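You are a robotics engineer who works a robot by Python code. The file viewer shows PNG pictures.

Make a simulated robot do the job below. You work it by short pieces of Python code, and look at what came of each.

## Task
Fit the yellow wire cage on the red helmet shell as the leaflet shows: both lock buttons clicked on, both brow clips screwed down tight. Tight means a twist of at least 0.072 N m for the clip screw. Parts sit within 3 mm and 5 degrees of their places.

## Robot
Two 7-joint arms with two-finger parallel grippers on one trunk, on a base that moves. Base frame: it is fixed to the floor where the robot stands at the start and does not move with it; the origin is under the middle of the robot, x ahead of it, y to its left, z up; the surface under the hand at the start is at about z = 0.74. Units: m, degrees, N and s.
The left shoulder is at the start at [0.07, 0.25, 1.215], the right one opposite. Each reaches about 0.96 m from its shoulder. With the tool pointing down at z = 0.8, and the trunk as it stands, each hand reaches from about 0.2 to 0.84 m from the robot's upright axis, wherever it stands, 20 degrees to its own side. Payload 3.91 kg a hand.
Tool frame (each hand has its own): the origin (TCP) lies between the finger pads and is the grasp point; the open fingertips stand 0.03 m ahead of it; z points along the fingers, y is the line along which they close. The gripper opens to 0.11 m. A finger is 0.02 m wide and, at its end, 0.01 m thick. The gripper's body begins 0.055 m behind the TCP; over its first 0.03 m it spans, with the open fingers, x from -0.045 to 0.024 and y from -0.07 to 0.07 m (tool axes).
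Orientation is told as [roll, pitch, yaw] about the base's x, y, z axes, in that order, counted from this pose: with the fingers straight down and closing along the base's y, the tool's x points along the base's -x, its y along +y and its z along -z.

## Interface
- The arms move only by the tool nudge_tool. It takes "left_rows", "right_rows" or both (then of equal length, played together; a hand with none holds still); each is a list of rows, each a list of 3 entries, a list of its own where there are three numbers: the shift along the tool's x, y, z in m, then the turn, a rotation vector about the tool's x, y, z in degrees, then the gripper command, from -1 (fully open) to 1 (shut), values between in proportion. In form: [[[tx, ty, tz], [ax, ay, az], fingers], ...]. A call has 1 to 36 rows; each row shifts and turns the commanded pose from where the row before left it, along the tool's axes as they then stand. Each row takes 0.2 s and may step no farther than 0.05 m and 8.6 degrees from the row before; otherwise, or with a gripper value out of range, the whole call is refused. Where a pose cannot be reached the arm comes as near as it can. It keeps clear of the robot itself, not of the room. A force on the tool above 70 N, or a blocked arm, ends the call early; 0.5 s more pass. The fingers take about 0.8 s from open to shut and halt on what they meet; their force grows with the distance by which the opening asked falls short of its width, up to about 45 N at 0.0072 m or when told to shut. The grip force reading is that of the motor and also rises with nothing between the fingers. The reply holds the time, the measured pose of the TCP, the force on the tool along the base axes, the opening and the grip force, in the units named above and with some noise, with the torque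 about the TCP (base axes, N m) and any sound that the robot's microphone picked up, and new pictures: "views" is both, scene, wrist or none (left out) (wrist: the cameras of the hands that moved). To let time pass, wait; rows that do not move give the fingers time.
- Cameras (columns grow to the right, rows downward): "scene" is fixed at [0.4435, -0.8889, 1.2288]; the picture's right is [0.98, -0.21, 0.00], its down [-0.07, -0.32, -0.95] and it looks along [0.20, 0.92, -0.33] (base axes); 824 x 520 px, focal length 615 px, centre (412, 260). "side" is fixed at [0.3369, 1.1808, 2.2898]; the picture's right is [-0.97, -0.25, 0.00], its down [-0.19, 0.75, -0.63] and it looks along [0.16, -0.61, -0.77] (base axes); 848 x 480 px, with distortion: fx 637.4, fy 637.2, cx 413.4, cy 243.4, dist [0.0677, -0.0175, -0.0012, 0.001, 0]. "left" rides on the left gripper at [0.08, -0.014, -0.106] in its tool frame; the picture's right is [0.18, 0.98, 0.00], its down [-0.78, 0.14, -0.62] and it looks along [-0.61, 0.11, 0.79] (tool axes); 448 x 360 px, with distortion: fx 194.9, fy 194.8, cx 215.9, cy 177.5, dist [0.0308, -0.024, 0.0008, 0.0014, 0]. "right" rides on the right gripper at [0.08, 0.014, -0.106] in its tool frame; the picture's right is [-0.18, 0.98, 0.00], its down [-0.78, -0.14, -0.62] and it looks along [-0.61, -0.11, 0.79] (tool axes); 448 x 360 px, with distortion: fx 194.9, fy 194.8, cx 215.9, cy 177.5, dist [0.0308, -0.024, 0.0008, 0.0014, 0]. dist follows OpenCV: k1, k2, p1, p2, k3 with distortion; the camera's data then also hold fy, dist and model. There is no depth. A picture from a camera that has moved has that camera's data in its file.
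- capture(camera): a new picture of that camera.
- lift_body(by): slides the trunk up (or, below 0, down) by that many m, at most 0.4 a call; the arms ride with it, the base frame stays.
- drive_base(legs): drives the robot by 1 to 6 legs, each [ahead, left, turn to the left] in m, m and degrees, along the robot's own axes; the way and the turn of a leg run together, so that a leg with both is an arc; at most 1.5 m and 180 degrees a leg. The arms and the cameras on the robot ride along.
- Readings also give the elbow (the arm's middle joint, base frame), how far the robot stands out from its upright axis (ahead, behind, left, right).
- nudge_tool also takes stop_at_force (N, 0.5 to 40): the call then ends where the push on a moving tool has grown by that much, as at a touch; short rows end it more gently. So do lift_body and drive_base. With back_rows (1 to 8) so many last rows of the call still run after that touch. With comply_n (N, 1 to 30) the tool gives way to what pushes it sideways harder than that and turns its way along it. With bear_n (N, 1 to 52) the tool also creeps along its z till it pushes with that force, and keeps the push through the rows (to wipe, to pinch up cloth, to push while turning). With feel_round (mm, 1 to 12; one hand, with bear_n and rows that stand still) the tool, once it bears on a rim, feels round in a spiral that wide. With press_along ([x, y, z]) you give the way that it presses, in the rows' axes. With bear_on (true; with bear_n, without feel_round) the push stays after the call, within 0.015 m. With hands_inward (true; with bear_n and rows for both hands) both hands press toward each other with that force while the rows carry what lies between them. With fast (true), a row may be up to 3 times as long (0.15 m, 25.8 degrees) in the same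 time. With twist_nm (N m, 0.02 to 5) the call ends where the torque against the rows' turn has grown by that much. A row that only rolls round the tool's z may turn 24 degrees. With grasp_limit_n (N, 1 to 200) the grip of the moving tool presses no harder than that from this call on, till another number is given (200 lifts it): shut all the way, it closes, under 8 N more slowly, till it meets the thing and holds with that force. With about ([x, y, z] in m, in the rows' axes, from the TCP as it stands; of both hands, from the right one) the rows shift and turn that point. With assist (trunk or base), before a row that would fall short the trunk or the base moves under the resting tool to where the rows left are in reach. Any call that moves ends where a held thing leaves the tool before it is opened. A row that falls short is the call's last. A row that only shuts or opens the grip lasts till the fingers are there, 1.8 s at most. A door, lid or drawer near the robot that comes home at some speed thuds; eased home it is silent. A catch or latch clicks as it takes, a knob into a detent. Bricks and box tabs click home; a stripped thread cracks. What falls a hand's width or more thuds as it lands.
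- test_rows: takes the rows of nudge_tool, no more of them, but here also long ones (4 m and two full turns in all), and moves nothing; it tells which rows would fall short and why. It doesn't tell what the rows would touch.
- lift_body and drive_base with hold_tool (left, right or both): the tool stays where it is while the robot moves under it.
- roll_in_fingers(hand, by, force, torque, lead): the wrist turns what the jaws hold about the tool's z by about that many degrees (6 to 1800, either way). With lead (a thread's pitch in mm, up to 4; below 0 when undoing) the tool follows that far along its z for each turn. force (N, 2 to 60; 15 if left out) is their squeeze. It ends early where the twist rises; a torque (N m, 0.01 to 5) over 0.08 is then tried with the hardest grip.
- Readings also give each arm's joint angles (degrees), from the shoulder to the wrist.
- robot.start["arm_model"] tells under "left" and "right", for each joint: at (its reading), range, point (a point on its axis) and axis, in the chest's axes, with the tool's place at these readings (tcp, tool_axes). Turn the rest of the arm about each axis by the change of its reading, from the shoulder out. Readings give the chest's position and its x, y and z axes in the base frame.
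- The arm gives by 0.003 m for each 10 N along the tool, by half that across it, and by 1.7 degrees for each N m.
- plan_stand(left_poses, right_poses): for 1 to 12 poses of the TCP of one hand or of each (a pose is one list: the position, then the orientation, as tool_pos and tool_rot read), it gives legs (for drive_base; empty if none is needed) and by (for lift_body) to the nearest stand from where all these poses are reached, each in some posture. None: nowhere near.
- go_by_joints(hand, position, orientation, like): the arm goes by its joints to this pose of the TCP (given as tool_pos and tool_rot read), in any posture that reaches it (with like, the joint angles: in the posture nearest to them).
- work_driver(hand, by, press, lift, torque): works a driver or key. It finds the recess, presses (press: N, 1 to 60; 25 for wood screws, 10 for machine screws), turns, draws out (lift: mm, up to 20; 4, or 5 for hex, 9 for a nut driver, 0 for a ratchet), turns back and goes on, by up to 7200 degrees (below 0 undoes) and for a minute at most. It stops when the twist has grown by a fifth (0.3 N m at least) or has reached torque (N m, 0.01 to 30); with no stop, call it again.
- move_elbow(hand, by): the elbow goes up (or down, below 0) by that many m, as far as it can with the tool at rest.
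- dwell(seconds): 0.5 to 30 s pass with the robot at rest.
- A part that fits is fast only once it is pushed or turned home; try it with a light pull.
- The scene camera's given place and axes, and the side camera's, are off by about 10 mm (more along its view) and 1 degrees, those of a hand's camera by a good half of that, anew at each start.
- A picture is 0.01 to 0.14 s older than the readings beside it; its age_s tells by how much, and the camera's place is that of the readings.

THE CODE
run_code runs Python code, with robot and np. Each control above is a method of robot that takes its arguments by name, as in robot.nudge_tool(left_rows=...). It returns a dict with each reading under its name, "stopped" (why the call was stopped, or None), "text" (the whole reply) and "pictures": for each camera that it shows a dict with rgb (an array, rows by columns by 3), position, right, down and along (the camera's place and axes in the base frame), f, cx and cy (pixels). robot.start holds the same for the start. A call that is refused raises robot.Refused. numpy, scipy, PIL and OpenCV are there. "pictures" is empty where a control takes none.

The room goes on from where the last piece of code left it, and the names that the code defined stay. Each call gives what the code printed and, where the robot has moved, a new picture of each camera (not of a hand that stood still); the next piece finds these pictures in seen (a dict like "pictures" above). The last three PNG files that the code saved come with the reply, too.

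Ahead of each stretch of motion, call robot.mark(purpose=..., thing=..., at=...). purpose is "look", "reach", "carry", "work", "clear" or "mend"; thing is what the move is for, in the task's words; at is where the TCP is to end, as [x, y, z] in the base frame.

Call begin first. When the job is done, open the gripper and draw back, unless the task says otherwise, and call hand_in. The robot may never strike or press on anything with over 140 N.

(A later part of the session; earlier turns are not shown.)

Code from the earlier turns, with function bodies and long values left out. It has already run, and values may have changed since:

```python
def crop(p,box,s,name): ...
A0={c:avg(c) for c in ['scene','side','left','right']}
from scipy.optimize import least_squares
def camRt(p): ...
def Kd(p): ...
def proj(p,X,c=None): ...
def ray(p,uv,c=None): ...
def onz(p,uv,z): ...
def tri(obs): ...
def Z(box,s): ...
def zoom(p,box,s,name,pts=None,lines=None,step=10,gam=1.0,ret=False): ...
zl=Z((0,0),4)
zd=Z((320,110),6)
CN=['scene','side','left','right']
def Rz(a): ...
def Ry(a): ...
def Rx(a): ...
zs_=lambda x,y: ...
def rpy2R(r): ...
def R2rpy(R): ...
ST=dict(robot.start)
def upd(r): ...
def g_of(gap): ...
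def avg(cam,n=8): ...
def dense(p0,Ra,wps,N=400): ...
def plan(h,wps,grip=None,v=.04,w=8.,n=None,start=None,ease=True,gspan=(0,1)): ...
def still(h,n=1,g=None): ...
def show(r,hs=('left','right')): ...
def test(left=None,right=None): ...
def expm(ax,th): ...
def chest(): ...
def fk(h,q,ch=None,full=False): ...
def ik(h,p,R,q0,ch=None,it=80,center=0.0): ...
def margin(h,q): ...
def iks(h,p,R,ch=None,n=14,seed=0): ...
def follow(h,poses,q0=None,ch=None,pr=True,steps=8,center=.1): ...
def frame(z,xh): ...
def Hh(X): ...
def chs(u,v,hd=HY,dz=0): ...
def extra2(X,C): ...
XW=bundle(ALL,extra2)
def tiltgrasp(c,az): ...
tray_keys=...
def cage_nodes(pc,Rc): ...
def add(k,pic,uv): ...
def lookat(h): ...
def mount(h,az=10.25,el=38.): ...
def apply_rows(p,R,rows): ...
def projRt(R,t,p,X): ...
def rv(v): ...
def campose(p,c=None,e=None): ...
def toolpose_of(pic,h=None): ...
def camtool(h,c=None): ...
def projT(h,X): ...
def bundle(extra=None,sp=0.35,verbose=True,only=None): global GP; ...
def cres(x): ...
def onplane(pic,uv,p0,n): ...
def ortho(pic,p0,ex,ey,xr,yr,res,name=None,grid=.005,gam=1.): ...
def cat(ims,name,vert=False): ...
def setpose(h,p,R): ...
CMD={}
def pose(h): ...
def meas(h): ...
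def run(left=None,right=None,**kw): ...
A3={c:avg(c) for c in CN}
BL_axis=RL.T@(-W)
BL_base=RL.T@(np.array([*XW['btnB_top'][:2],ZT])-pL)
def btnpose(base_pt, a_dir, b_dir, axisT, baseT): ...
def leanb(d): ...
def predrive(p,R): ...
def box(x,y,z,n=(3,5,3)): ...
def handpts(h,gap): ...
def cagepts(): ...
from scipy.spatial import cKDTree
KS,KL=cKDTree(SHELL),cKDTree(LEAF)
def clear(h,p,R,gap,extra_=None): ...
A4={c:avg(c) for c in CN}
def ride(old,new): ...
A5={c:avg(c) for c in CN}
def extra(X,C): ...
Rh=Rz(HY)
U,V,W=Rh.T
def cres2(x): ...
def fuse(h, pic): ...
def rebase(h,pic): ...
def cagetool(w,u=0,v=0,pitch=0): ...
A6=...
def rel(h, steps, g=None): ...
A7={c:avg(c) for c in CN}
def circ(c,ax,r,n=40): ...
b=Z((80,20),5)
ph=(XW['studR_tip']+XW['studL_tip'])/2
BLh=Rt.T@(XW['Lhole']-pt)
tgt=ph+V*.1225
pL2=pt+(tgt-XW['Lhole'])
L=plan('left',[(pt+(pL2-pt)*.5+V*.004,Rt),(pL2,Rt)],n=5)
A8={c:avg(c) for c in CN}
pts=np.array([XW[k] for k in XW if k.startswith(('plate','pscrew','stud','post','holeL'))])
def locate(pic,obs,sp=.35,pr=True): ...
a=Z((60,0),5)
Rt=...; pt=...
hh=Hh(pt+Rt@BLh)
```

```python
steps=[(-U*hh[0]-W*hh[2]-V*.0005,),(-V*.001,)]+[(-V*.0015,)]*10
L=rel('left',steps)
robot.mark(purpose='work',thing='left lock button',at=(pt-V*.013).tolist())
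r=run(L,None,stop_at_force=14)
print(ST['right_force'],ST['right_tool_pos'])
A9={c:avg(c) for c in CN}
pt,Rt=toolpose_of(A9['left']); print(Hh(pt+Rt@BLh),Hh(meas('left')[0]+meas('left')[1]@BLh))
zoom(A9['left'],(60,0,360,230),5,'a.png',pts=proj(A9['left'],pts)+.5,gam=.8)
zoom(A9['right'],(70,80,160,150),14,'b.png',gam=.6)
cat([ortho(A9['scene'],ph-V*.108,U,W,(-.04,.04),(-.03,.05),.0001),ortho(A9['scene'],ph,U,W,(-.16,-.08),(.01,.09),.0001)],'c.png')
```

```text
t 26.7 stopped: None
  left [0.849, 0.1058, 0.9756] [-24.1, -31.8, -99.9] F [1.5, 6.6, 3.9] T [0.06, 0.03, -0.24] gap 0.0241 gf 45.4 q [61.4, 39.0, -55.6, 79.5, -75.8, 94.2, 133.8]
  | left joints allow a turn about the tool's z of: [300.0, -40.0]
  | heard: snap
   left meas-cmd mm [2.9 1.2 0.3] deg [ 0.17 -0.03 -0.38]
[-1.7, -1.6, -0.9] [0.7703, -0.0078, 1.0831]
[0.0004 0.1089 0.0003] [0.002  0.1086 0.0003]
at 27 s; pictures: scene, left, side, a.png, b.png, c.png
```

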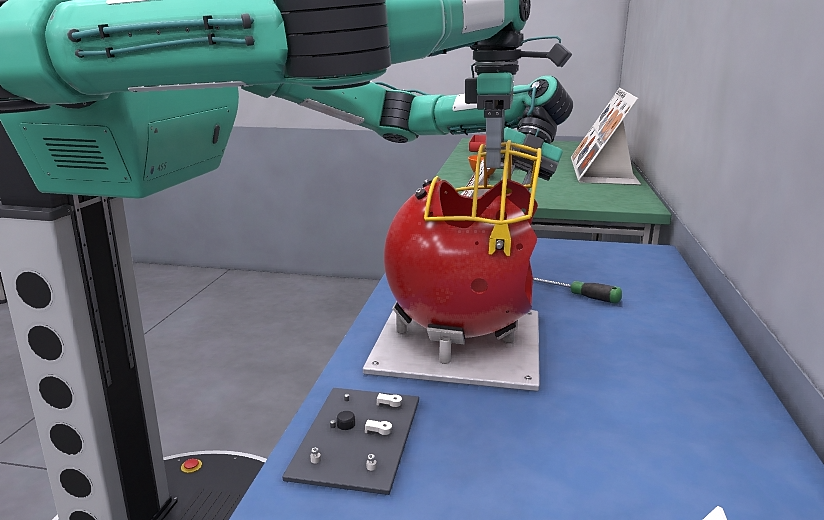

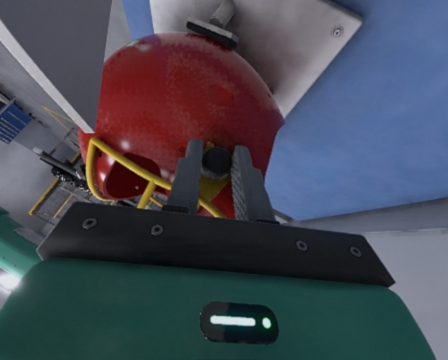

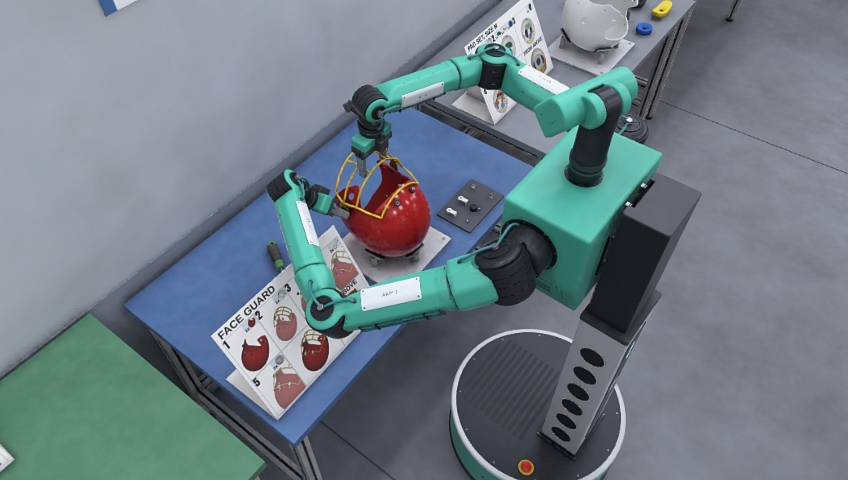

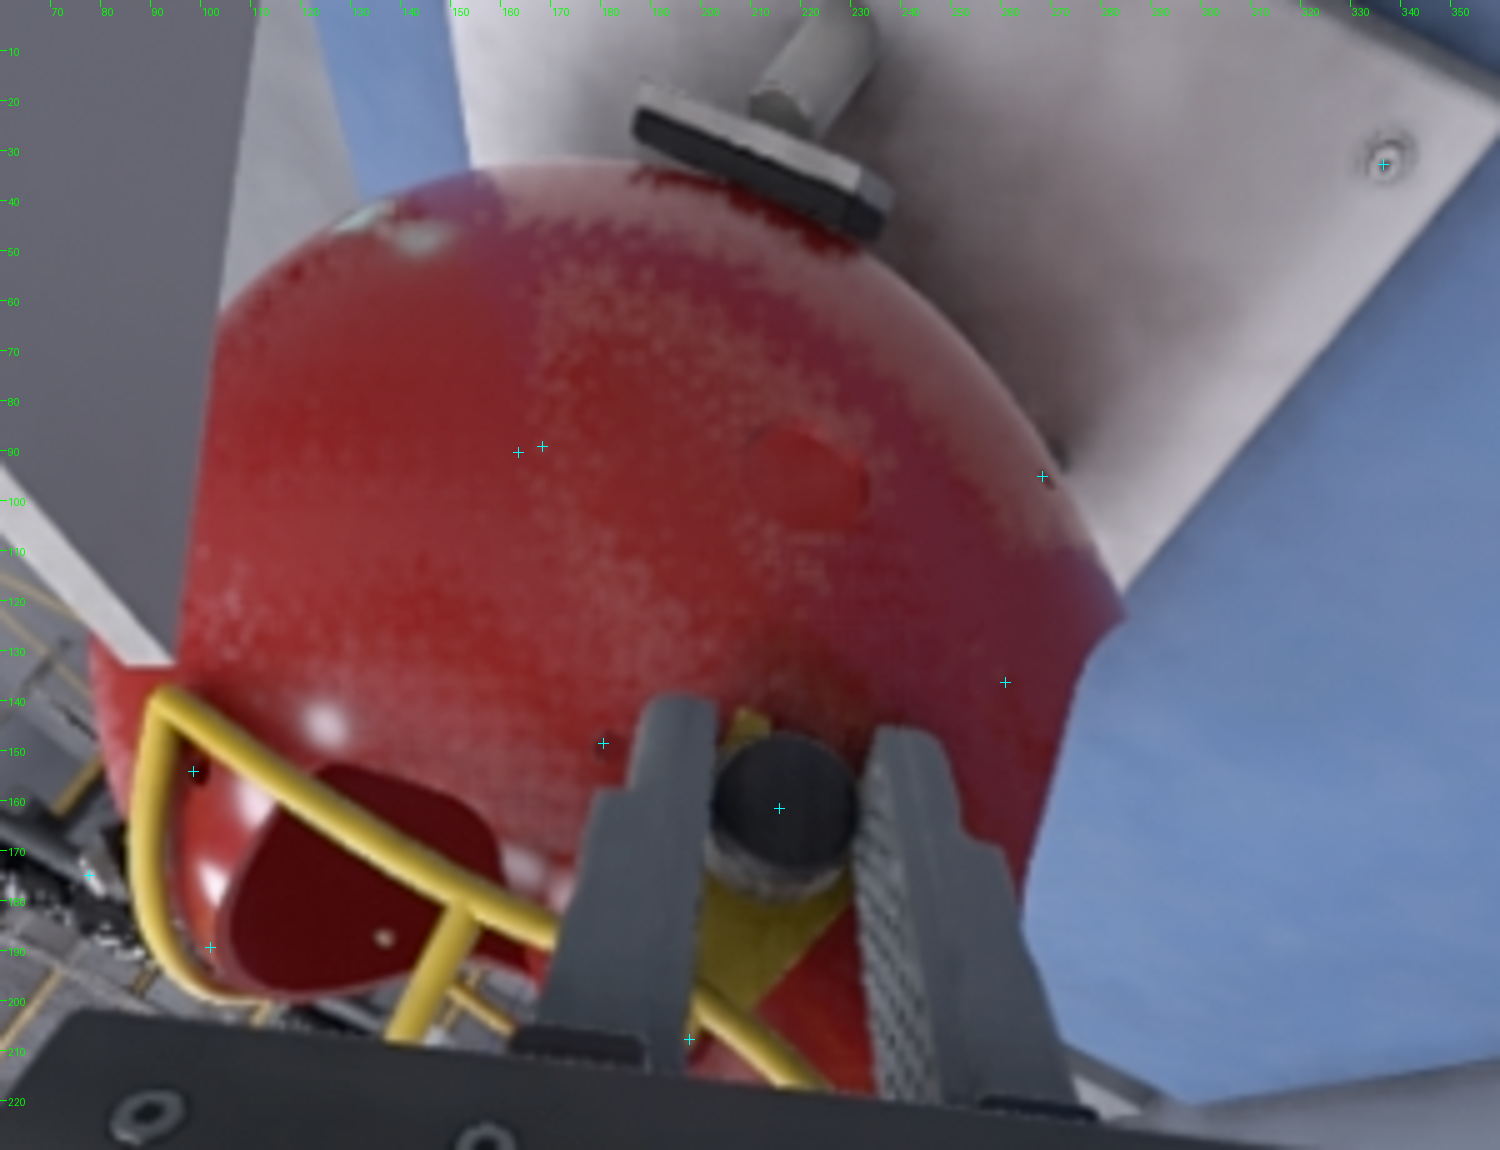

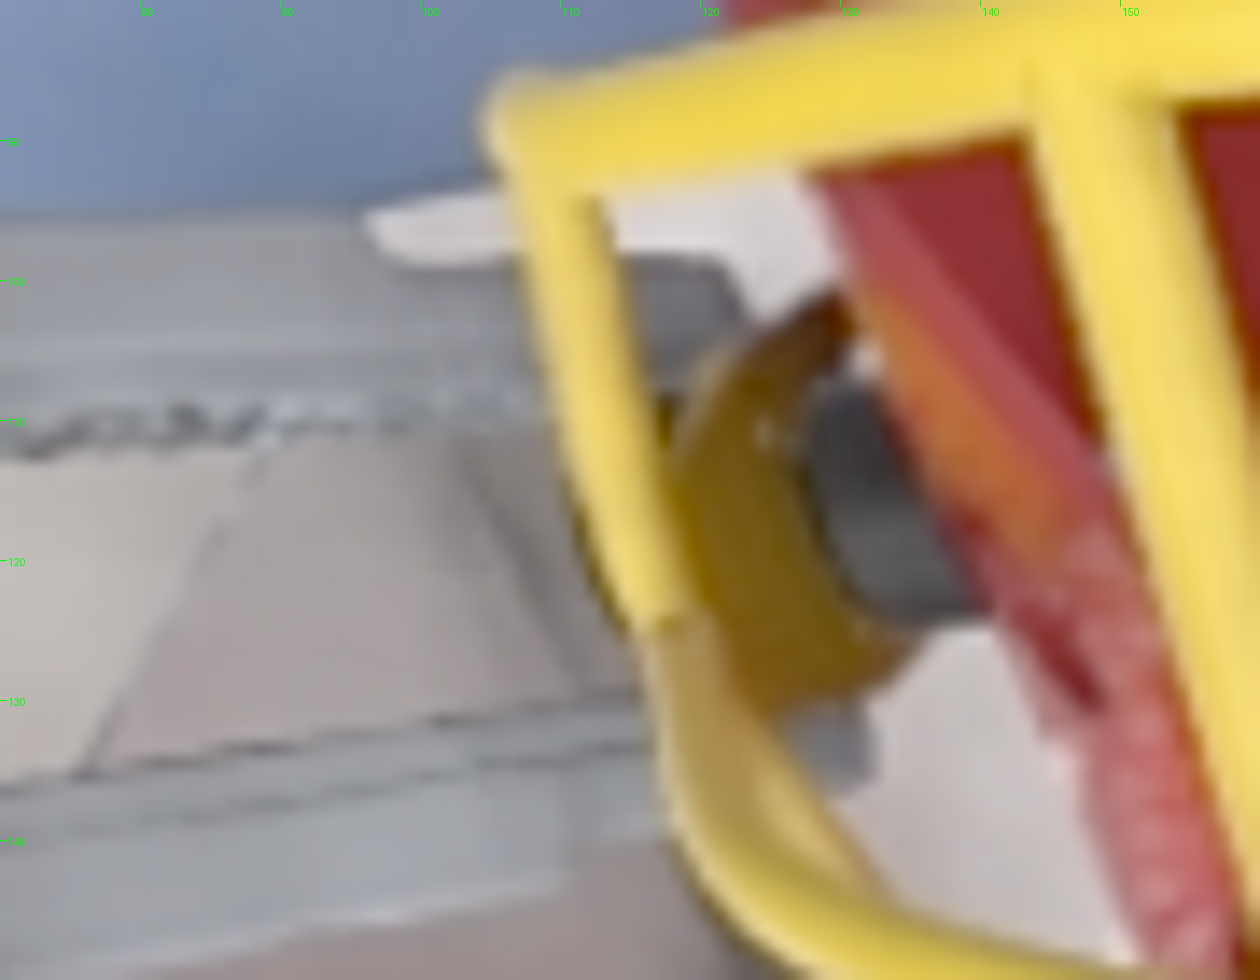

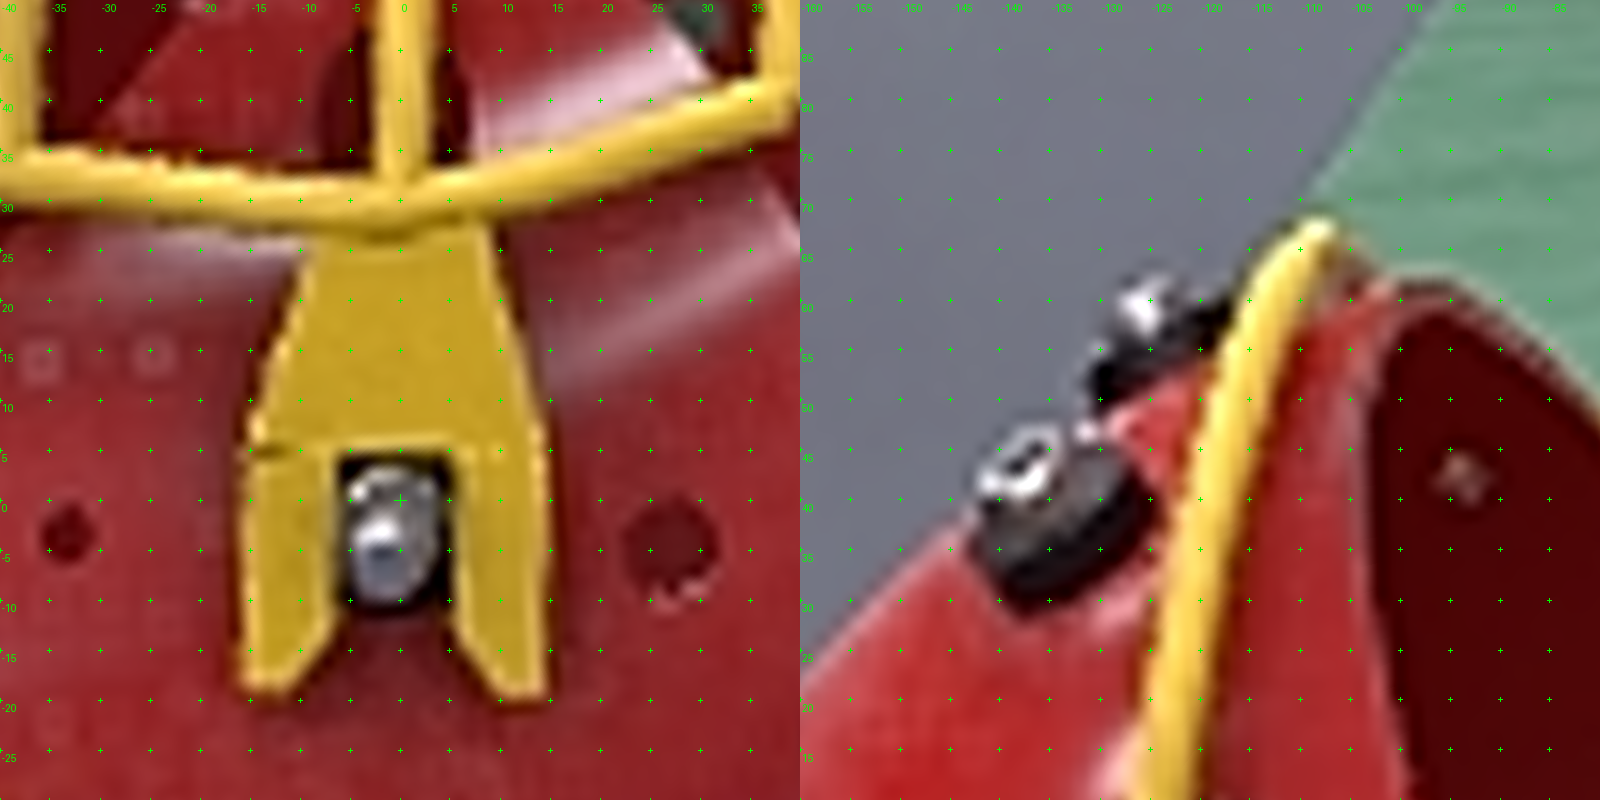

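```python
L=rel('left',[(V*.002,),(V*.002,),(V*.002,)])+still('left',3)
robot.mark(purpose='work',thing='left lock button (light pull)',at=(CMD['left'][0]+V*.006).tolist())
r=run(L,None)
print('F helmet',Rh.T@np.array(ST['left_force']),'right',Rh.T@np.array(ST['right_force']))
A10={c:avg(c) for c in CN}
pt,Rt=toolpose_of(A10['left']); print(Hh(pt+Rt@BLh),Hh(meas('left')[0]+meas('left')[1]@BLh))
cat([zoom(A_['left'],(160,120,260,200),7,None,gam=.8) for A_ in (A9,A10)],'a.png')
cat([ortho(A10['scene'],ph-V*.108,U,W,(-.04,.04),(-.03,.05),.0001),ortho(A10['scene'],ph,U,W,(-.16,-.08),(.01,.09),.0001)],'c.png')
```

```text
t 28.0 stopped: None
  left [0.8486, 0.1078, 0.9748] [-24.2, -32.5, -99.8] F [-1.1, -1.6, 2.2] T [-0.15, 0.06, -0.1] gap 0.0241 gf 45.0 q [61.1, 39.3, -55.4, 79.5, -75.4, 94.0, 133.3]
  | left joints allow a turn about the tool's z of: [300.0, -40.0]
   left meas-cmd mm [ 0.1 -2.3 -0.5] deg [-0.51  0.17 -0.33]
F helmet [-0.384  -1.9033  2.2   ] right [ 0.3557  0.6953 -2.5   ]
[0.0006 0.1098 0.0004] [ 0.0009  0.1101 -0.0002]
at 28 s; pictures: scene, side, a.png, c.png
```

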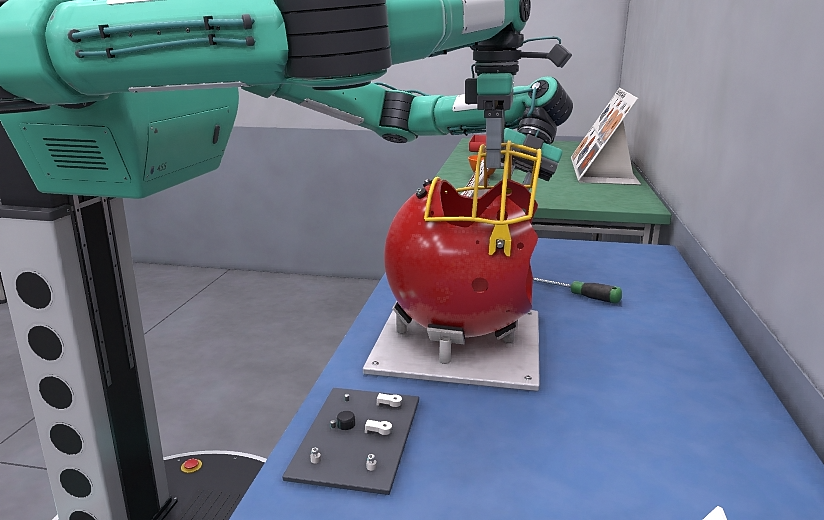

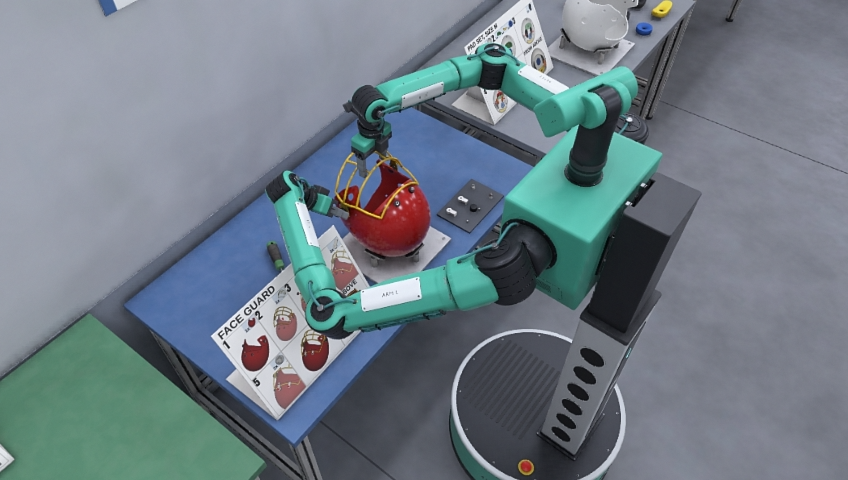

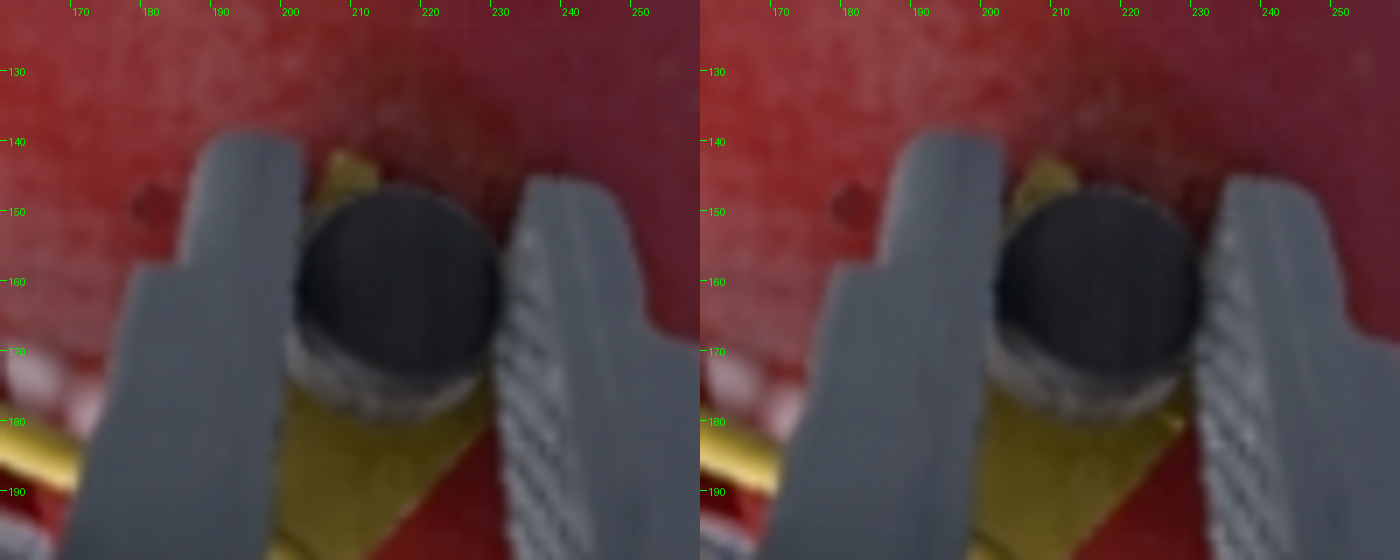

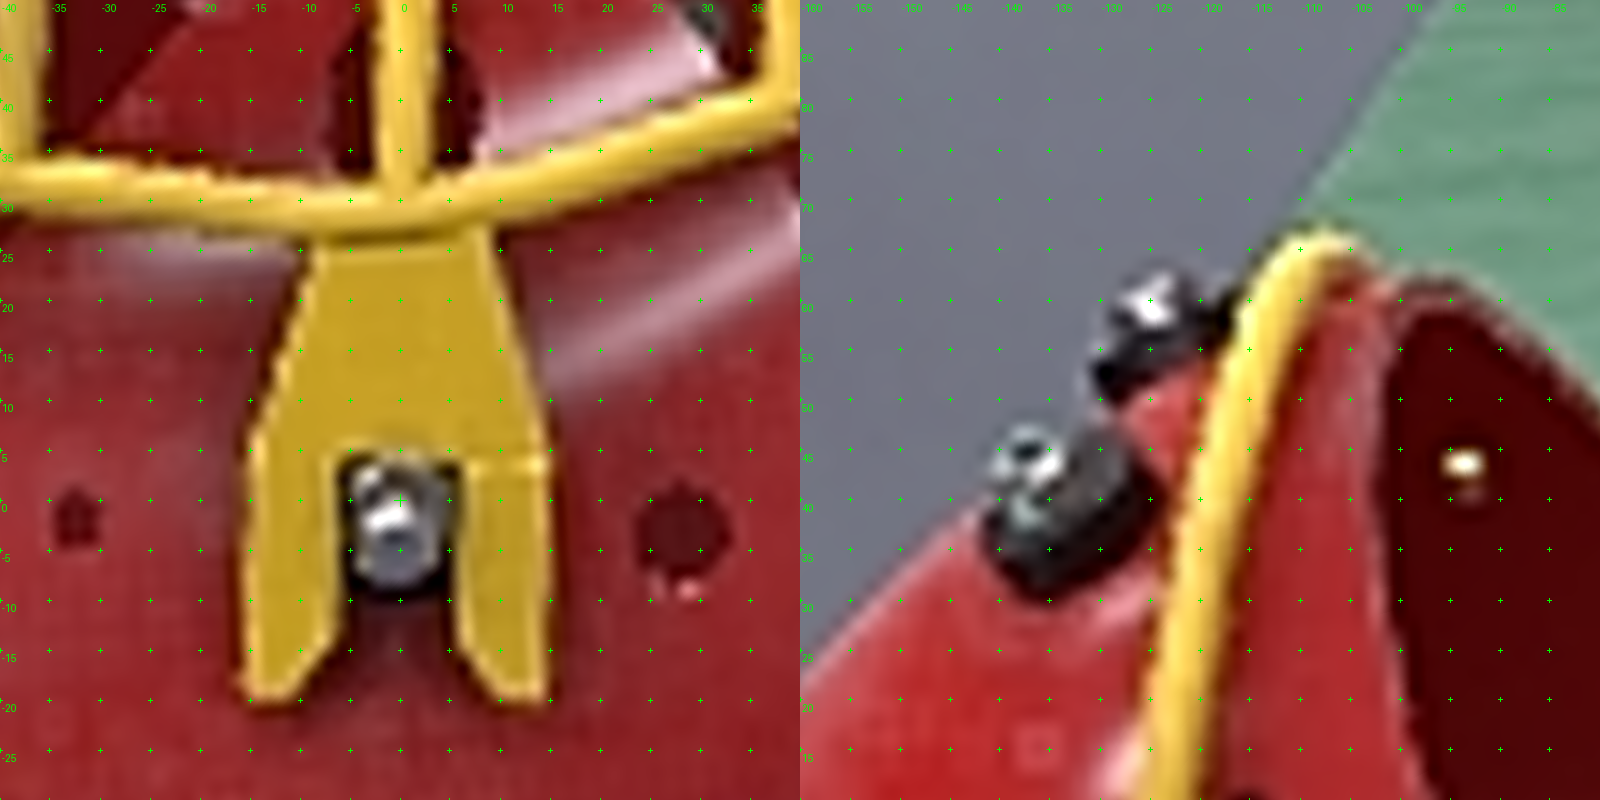

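```python
pt,Rt=toolpose_of(A7['right']); CMD['right']=(pt,Rt)
bA=XW['btnA_top'].copy(); print(Hh(bA),Hh(XW['pinA']))
Rb2=frame(-W,Rz(15)@U); pb2=np.array([bA[0],bA[1],.7456+.003+.03])
pre2=pb2+W*.04
wr=[(pt+W*.035,Rt),(ph+Rh@[-.07,-.14,.15],Rt),(ph+Rh@[-.165,-.265,-.02],Rb2),(pre2,Rb2)]
follow('right',wr+[(pb2,Rb2)])
q_=follow('right',wr+[(pb2,Rb2)],pr=False)[-1][0]
for roll in (0,30,60):
    Rs_=frame(V,U*np.cos(np.radians(roll))+W*np.sin(np.radians(roll))); ps_=ph-V*(.110+.033)
    print(roll); follow('right',[(pre2+W*.03,Rb2),(ps_-V*.03,Rs_),(ps_,Rs_)],q_)
Rr_=plan('right',wr,g_of(.04),gspan=(.3,.9))
for i in range(1,len(Rr_)+1,2):
    PR=clear('right',*apply_rows(pt,Rt,Rr_[:i]),.09); CG_=ph+(cagepts()-[0,0,.0195])@Rh.T
    print(np.round([cKDTree(CG_).query(PR)[0].min(),KS.query(PR)[0].min()],3),end=' ')
test(right=Rr_)
```

```text
[-0.1843 -0.2773 -0.1998] [-0.2    -0.2855 -0.2052]
   [ 0.771 -0.007  1.118] [ -0.   1. 157.] [106.   6. -98.  77. -75.  87.  69.] worst 0.0 margin 28 elbow [ 0.49 -0.26  1.32]
   [ 0.67  -0.116  1.11 ] [ -0.   1. 157.] [ 109.   27. -101.  101.  -75.   84.   70.] worst 0.0 margin 31 elbow [ 0.4  -0.37  1.33]
   [ 0.533 -0.194  0.94 ] [  0.   0. 172.] [  90.   49. -104.  122.  -98.   78.   58.] worst 0.0 margin 22 elbow [ 0.29 -0.46  1.21]
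   [ 0.511 -0.197  0.819] [  0.   0. 172.] [  70.   50. -100.  118. -114.   74.   57.] worst 0.0 margin 26 elbow [ 0.26 -0.45  1.12]
   [ 0.511 -0.197  0.779] [  0.   0. 172.] [  62.   49.  -96.  114. -119.   74.   55.] worst 0.0 margin 30 elbow [ 0.26 -0.44  1.08]
0
   [ 0.511 -0.197  0.849] [  0.   0. 172.] [  68.   51.  -94.  121. -113.   79.   56.] worst 0.0 margin 23 elbow [ 0.25 -0.45  1.11]
   [ 0.721 -0.174  0.96 ] [-90.   0. 157.] [ 45.  37. -55.  79. -33.  59.  -3.] worst 0.0 margin 56 elbow [ 0.28 -0.39  0.99]
   [ 0.733 -0.146  0.96 ] [-90.   0. 157.] [ 46.  34. -56.  80. -34.  56.  -3.] worst 0.0 margin 57 elbow [ 0.29 -0.38  0.99]
30
   [ 0.511 -0.197  0.849] [  0.   0. 172.] [  68.   51.  -94.  121. -113.   79.   56.] worst 0.0 margin 23 elbow [ 0.25 -0.45  1.11]
   [ 0.721 -0.174  0.96 ] [-90.  30. 157.] [ 44.  36. -53.  79. -35.  59. -32.] worst 0.0 margin 56 elbow [ 0.28 -0.38  0.98]
   [ 0.733 -0.146  0.96 ] [-90.  30. 157.] [ 45.  34. -55.  80. -36.  56. -32.] worst 0.0 margin 57 elbow [ 0.29 -0.37  0.98]
60
   [ 0.511 -0.197  0.849] [  0.   0. 172.] [  68.   51.  -94.  121. -113.   79.   56.] worst 0.0 margin 23 elbow [ 0.25 -0.45  1.11]
   [ 0.721 -0.174  0.96 ] [-90.  60. 157.] [ 43.  35. -50.  79. -37.  60. -61.] worst 0.0 margin 55 elbow [ 0.28 -0.38  0.98]
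   [ 0.733 -0.146  0.96 ] [-90.  60. 157.] [ 44.  33. -52.  80. -38.  57. -60.] worst 0.0 margin 56 elbow [ 0.29 -0.37  0.97]
[0.008 0.069] [0.01  0.079] [0.028 0.077] [0.074 0.076] [0.091 0.09 ] [0.116 0.105] [0.129 0.111] [0.145 0.113] every row is in reach
at 28 s; pictures: scene, side
```

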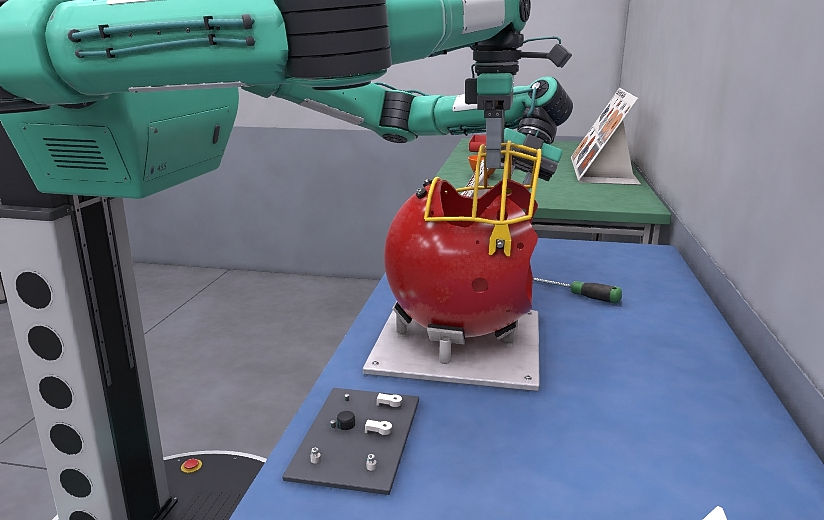

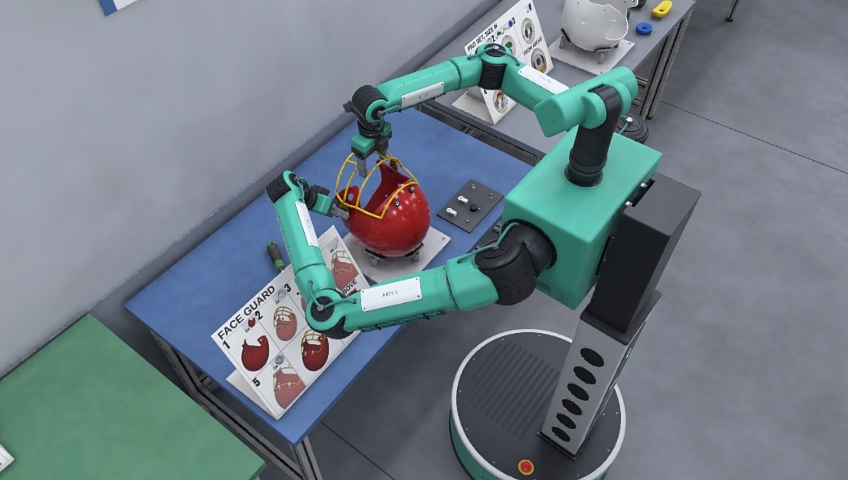

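```python
robot.mark(purpose='clear',thing='yellow wire cage',at=(pt+W*.045).tolist())
r=run(rel('left',[(-V*.001,),(-V*.0005,)]),still('right',2,g_of(.09)))
wr=[(pt+W*.048,Rt),(ph+Rh@[-.07,-.14,.155],Rt),(ph+Rh@[-.165,-.265,-.02],Rb2),(pre2,Rb2)]
Rr_=plan('right',wr,g_of(.038),gspan=(.35,.9))
robot.mark(purpose='reach',thing='right lock button',at=pre2.tolist())
r=run(None,Rr_)
print('left F',Rh.T@np.array(ST['left_force']))
A11={c:avg(c) for c in CN}
pts=np.array([XW[k] for k in tray_keys])
zoom(A11['right'],(110,20,400,230),5,'a.png',pts=proj(A11['right'],pts)+.5,gam=.8)
cat([ortho(A11['scene'],ph-V*.108,U,W,(-.04,.04),(-.03,.05),.0001),ortho(A11['scene'],ph,U,W,(-.16,-.08),(.01,.09),.0001)],'c.png')
```

```text
t 28.5 stopped: None
  left [0.8481, 0.1076, 0.975] [-24.1, -32.3, -99.6] F [-1.4, -0.7, 3.6] T [-0.07, 0.05, -0.04] gap 0.0241 gf 44.8 q [61.1, 39.3, -55.4, 79.6, -75.5, 94.0, 133.5]
  right [0.7711, -0.007, 1.0838] [-0.3, 1.8, 156.8] F [0.4, 0.4, -0.5] T [-0.02, -0.01, 0.0] gap 0.0909 gf 0.1 q [93.8, 6.7, -85.9, 79.4, -89.0, 94.3, 72.0]
  | left joints allow a turn about the tool's z of: [300.0, -40.0]
  | right joints allow a turn about the tool's z of: [100.0, -240.0]
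   left meas-cmd mm [ 0.2 -1.1 -0.3] deg [-0.32  0.05 -0.08]
   right meas-cmd mm [0.1 0.1 1.2] deg [-0.03 -0.46 -0.38]
t 32.3 stopped: None
  right [0.5101, -0.198, 0.8154] [-0.3, 0.5, 171.6] F [-0.2, 0.3, -0.5] T [-0.03, -0.02, 0.0] gap 0.0379 gf 0.2 q [68.7, 50.1, -98.8, 119.1, -115.2, 74.9, 57.8]
  | right joints allow a turn about the tool's z of: [120.0, -240.0]
   right meas-cmd mm [-0.4 -0.7 -3.2] deg [ 0.23 -0.54 -0.3 ]
left F [-1.6936  0.1473  3.2   ]
at 32 s; pictures: scene, right, side, a.png, c.png
```

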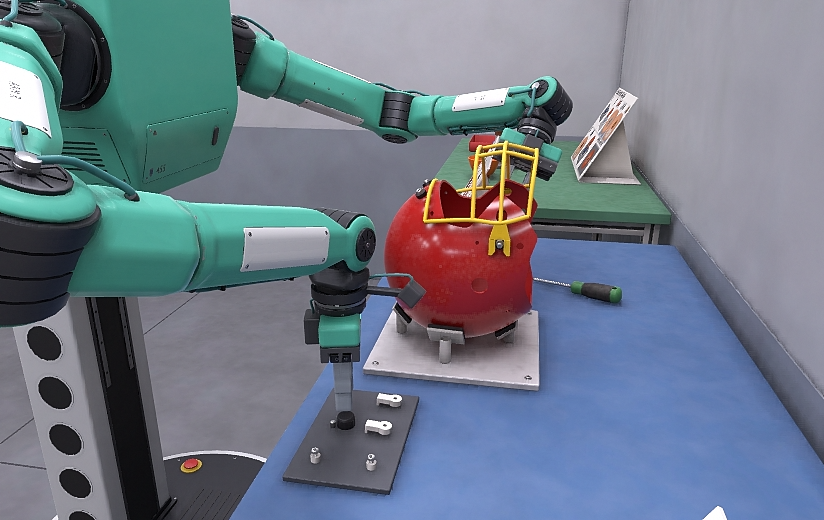

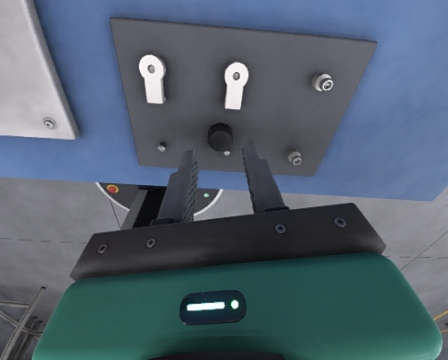

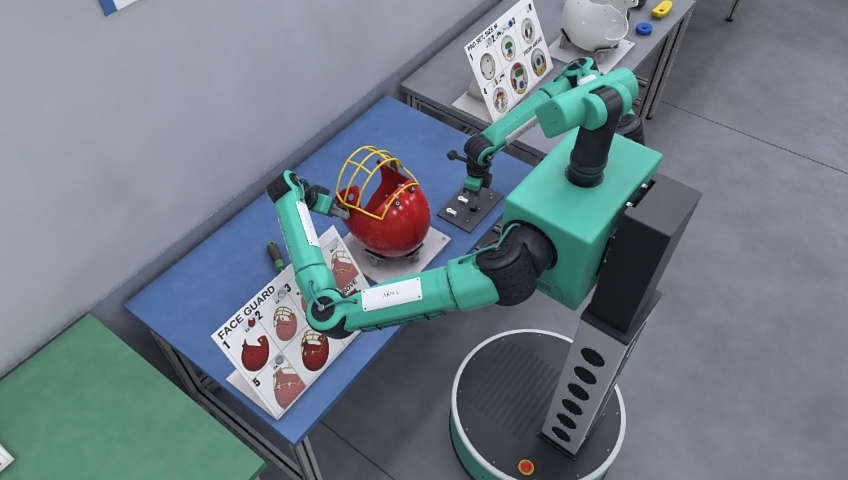

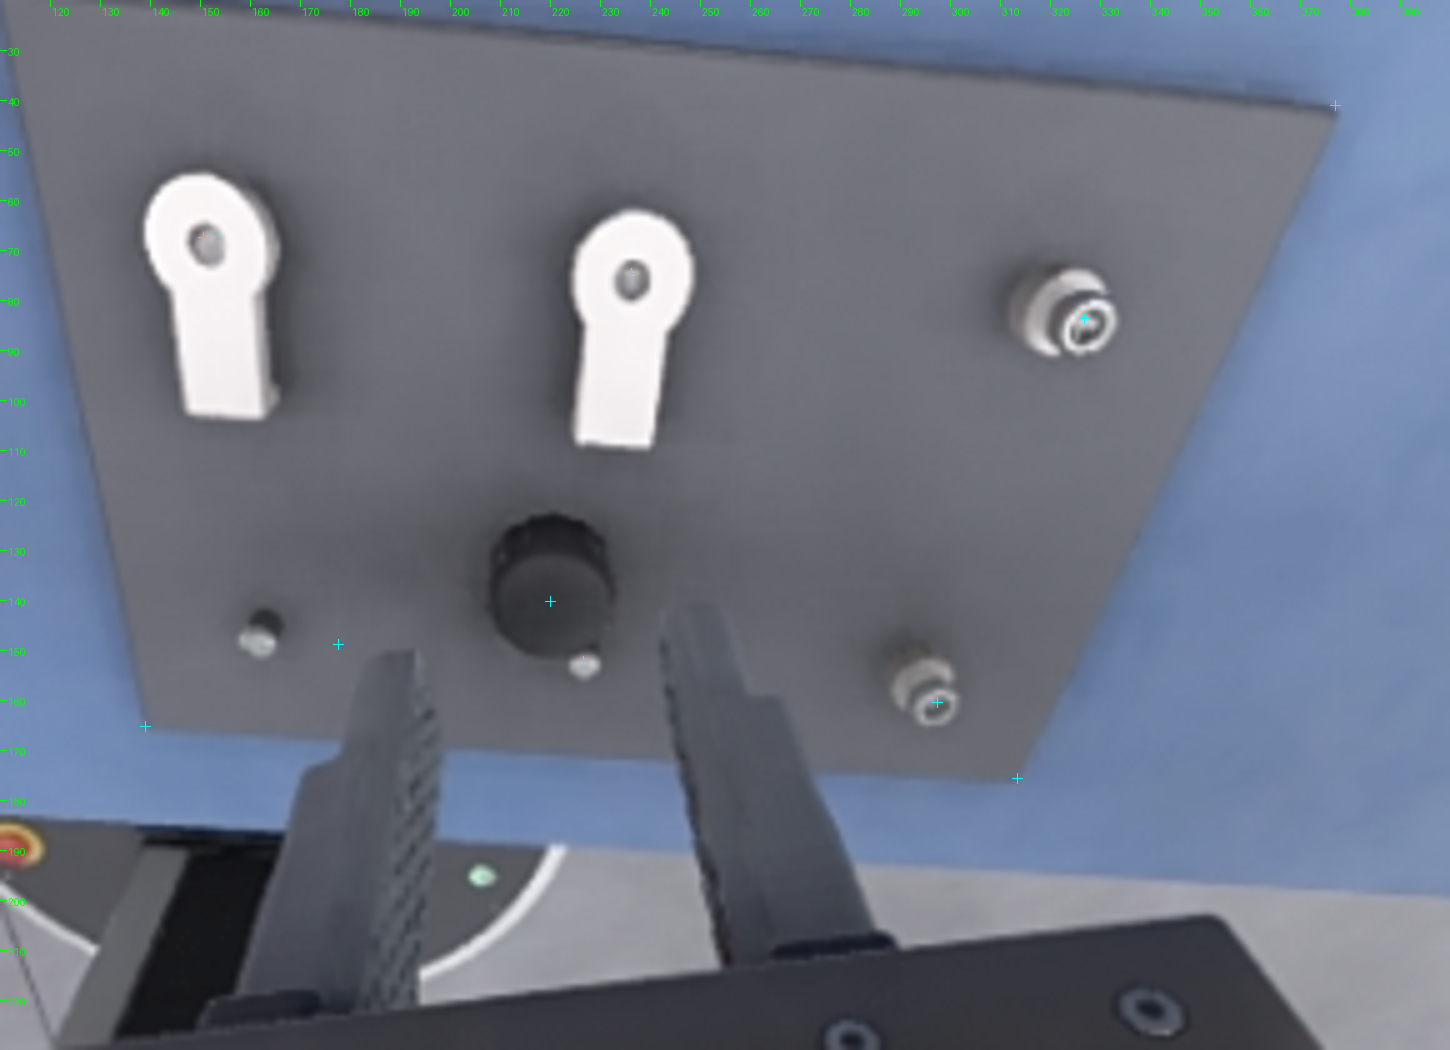

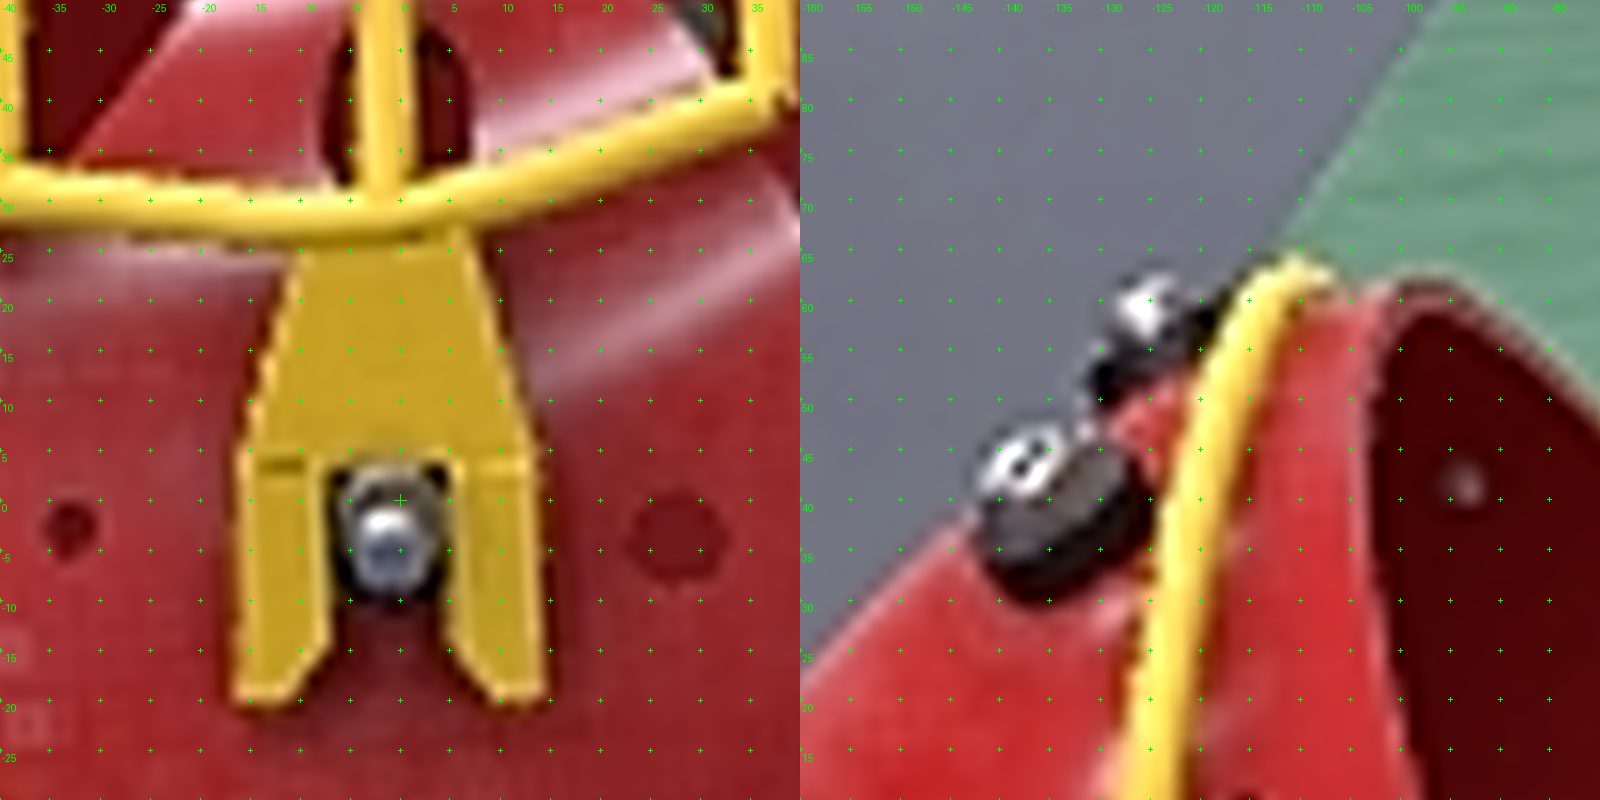

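```python
a=Z((110,20),5)
for k,uv in dict(tray_near_right=(1338,114),tray_near_left=(1018,783),tray_far_left=(145,729),clipA_hole=(632,280),clipB_hole=(206,245),pinA=(584,665),btnA_top=(551,606),screwA=(936,706),screwB=(1089,326)).items(): add(k,A11['right'],a(*uv))
add('pinB',A11['right'],a(258,641)); add('pinB',A3['left'],Z((140,100),8)(512,644)); add('pinB',A7['right'],b(1189,617))
add('pscrew_nl',A11['right'],(49.0,123.3))
bundle(extra,only=['clip','btn','screwA','screwB','pin','tray'])
pt,Rt=toolpose_of(A11['right']); print(pt,R2rpy(Rt))
zc_=XW['clipA_hole'][2]
ims=[ortho(A11['right'],XW[k],U,V,(-.035,.015),(-.015,.015),.00007,gam=1.3) for k in ('clipA_hole','clipB_hole')]
cat(ims,'a.png',True)
cat([ortho(A11['right'],XW[k],U,V,(-.012,.016),(-.012,.016),.00005) for k in ('screwA','screwB')],'b.png')
cat([ortho(A0['scene'],XW['clipA_hole']-V*.0055,U,W,(-.035,.015),(-.02,.015),.00007),ortho(A0['scene'],XW['screwB'],U,W,(-.015,.015),(-.025,.01),.00007)],'c.png')
```

```text
scene [-0.91  0.26 -0.12] [ 4.5 -1.2 -8.5] sd [0.07 0.07 0.06] [1.1 1.1 1.1]
side [-0.56 -0.66 -0.06] [ 8.9 -0.9  4.2] sd [0.09 0.1  0.1 ] [3.3 3.1 3.5]
left [-0.05  0.06  0.13] [-1.3 -0.   2.1] sd [0.08 0.08 0.05] [0.2 0.3 0.5]
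right [-0.41  0.24  0.14] [-3.2 -2.2 -6.1] sd [0.07 0.06 0.05] [0.2 0.3 0.5]
GP [ 0.0235  0.0251  0.0457 -0.0645  0.0096  0.0008  0.0297]
 e left [0.03 0.04 0.02] [-0.8  0.9  0.5]
 e right [-0.03 -0.   -0.14] [ 0.1 -0.   0.6]
 e left [ 0.02 -0.07 -0.08] [-0.1  0.7  0.3]
 e right [-0.02 -0.01  0.18] [ 0.  -0.6 -0.2]
 e right [-0.    0.1  -0.07] [-0.2  0.7 -0.4]
 e right [-0.09  0.05  0.08] [-0.3 -0.9  0.2]
 e right [-0.06  0.02 -0.08] [ 0.3 -0.5 -0.2]
 e left [ 0.01 -0.02  0.06] [-0.   0.  -0.1]
 e right [-0.04 -0.06 -0.05] [ 0.5 -0.8 -0.4]
 e right [ 0.02 -0.02  0.07] [ 0.5 -0.1 -0.3]
 e left [-0.03 -0.02 -0.06] [-0.2  0.4  0.1]
 e left [0.06 0.04 0.08] [-0.1 -0.3  0.1]
 e left [ 0.03 -0.02  0.01] [ 0.4  0.7 -0.2]
tray_far_right [ 0.6209 -0.1503  0.7456] [0.4 0.4 0.6] [ 0.2  0.2 -0.1  0.8 -0.2  0.2  0.1  0.1 -0.4  0.1 -0.4 -0.2  0.2  0.2  0.8  0.1 -0.5  0.3]
tray_far_left [ 0.5026 -0.0999  0.7456] [0.4 0.5 0.6] [ 0.1  0.1  0.1  0.   0.3  0.1  0.1  0.2  0.1 -0.1  0.2  0.5  0.1  0.1]
tray_near_left [ 0.4253 -0.2835  0.7457] [0.5 0.5 0.6] [-0.2 -0.1 -0.1  0.1 -0.1 -0.3  0.2  0.   0.2  0.2  0.1  0.1  0.1 -0.3 -0.1 -0.2 -0.5 -0.1 -0.  -0.1]
tray_near_right [ 0.5436 -0.333   0.746 ] [0.4 0.5 0.6] [-0.6  0.2 -0.5  0.8 -0.2  0.6  0.2 -0.1  0.   0.4 -0.1 -0.3  0.2  0.2 -0.1  0.1 -0.1 -0.1]
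clipA_hole [ 0.558  -0.226   0.7587] [0.4 0.4 0.6] [ 0.1 -0.1 -0.1 -0.2 -0.1 -0.1 -0.2 -0.1  0.1  0.1 -0.1  0.1 -0.2  0.2 -0.2  0.1 -0.1 -0.1  0.1 -0. ]
clipB_hole [ 0.5832 -0.1663  0.7587] [0.4 0.4 0.6] [ 0.1 -0.   0.   0.1 -0.1 -0.  -0.   0.   0.1  0.3 -0.1 -0.1 -0.1  0.3  0.1  0.6  0.1 -0.1 -0.1 -0.2]
screwA [ 0.4658 -0.2633  0.7626] [0.5 0.5 0.6] [ 0.4  0.   0.4  0.2 -0.1  0.2  0.2  0.2]
screwB [ 0.5302 -0.2903  0.7625] [0.4 0.5 0.6] [ 0.1 -0.1 -0.8 -0.3  0.1 -0.4 -0.   0.1 -0.2 -0.1]
pinA [ 0.4928 -0.1989  0.7552] [0.4 0.4 0.6] [-0.3  0.1 -0.   0.3 -0.5 -0.5 -0.4  0.1 -0.3  0.1 -0.1 -0.2 -0.3 -0.1 -0.1 -0.1  0.2 -0.1  0.   0.1]
btnA_top [ 0.5103 -0.1975  0.7606] [0.4 0.4 0.6] [-0.1  0.1  0.2  0.6  0.8  0.2  0.1  0.3  0.2  0.1  0.1 -0.1  0.4 -0.4  0.6  0.4  0.  -0. ]
btnB_top [ 0.5146 -0.156   0.7609] [0.4 0.5 0.7] [-0.6  0.3 -0.1  0.4  0.7 -0.1 -0.1 -0.2]
pinB [ 0.5181 -0.1386  0.754 ] [0.5 0.5 1. ] [ 0.1  0.1 -0.1  0.1  0.3 -0.1]
[ 0.5099 -0.1965  0.8158] [ -0.324    0.4429 171.5888]
at 32 s; pictures: a.png, b.png, c.png
```

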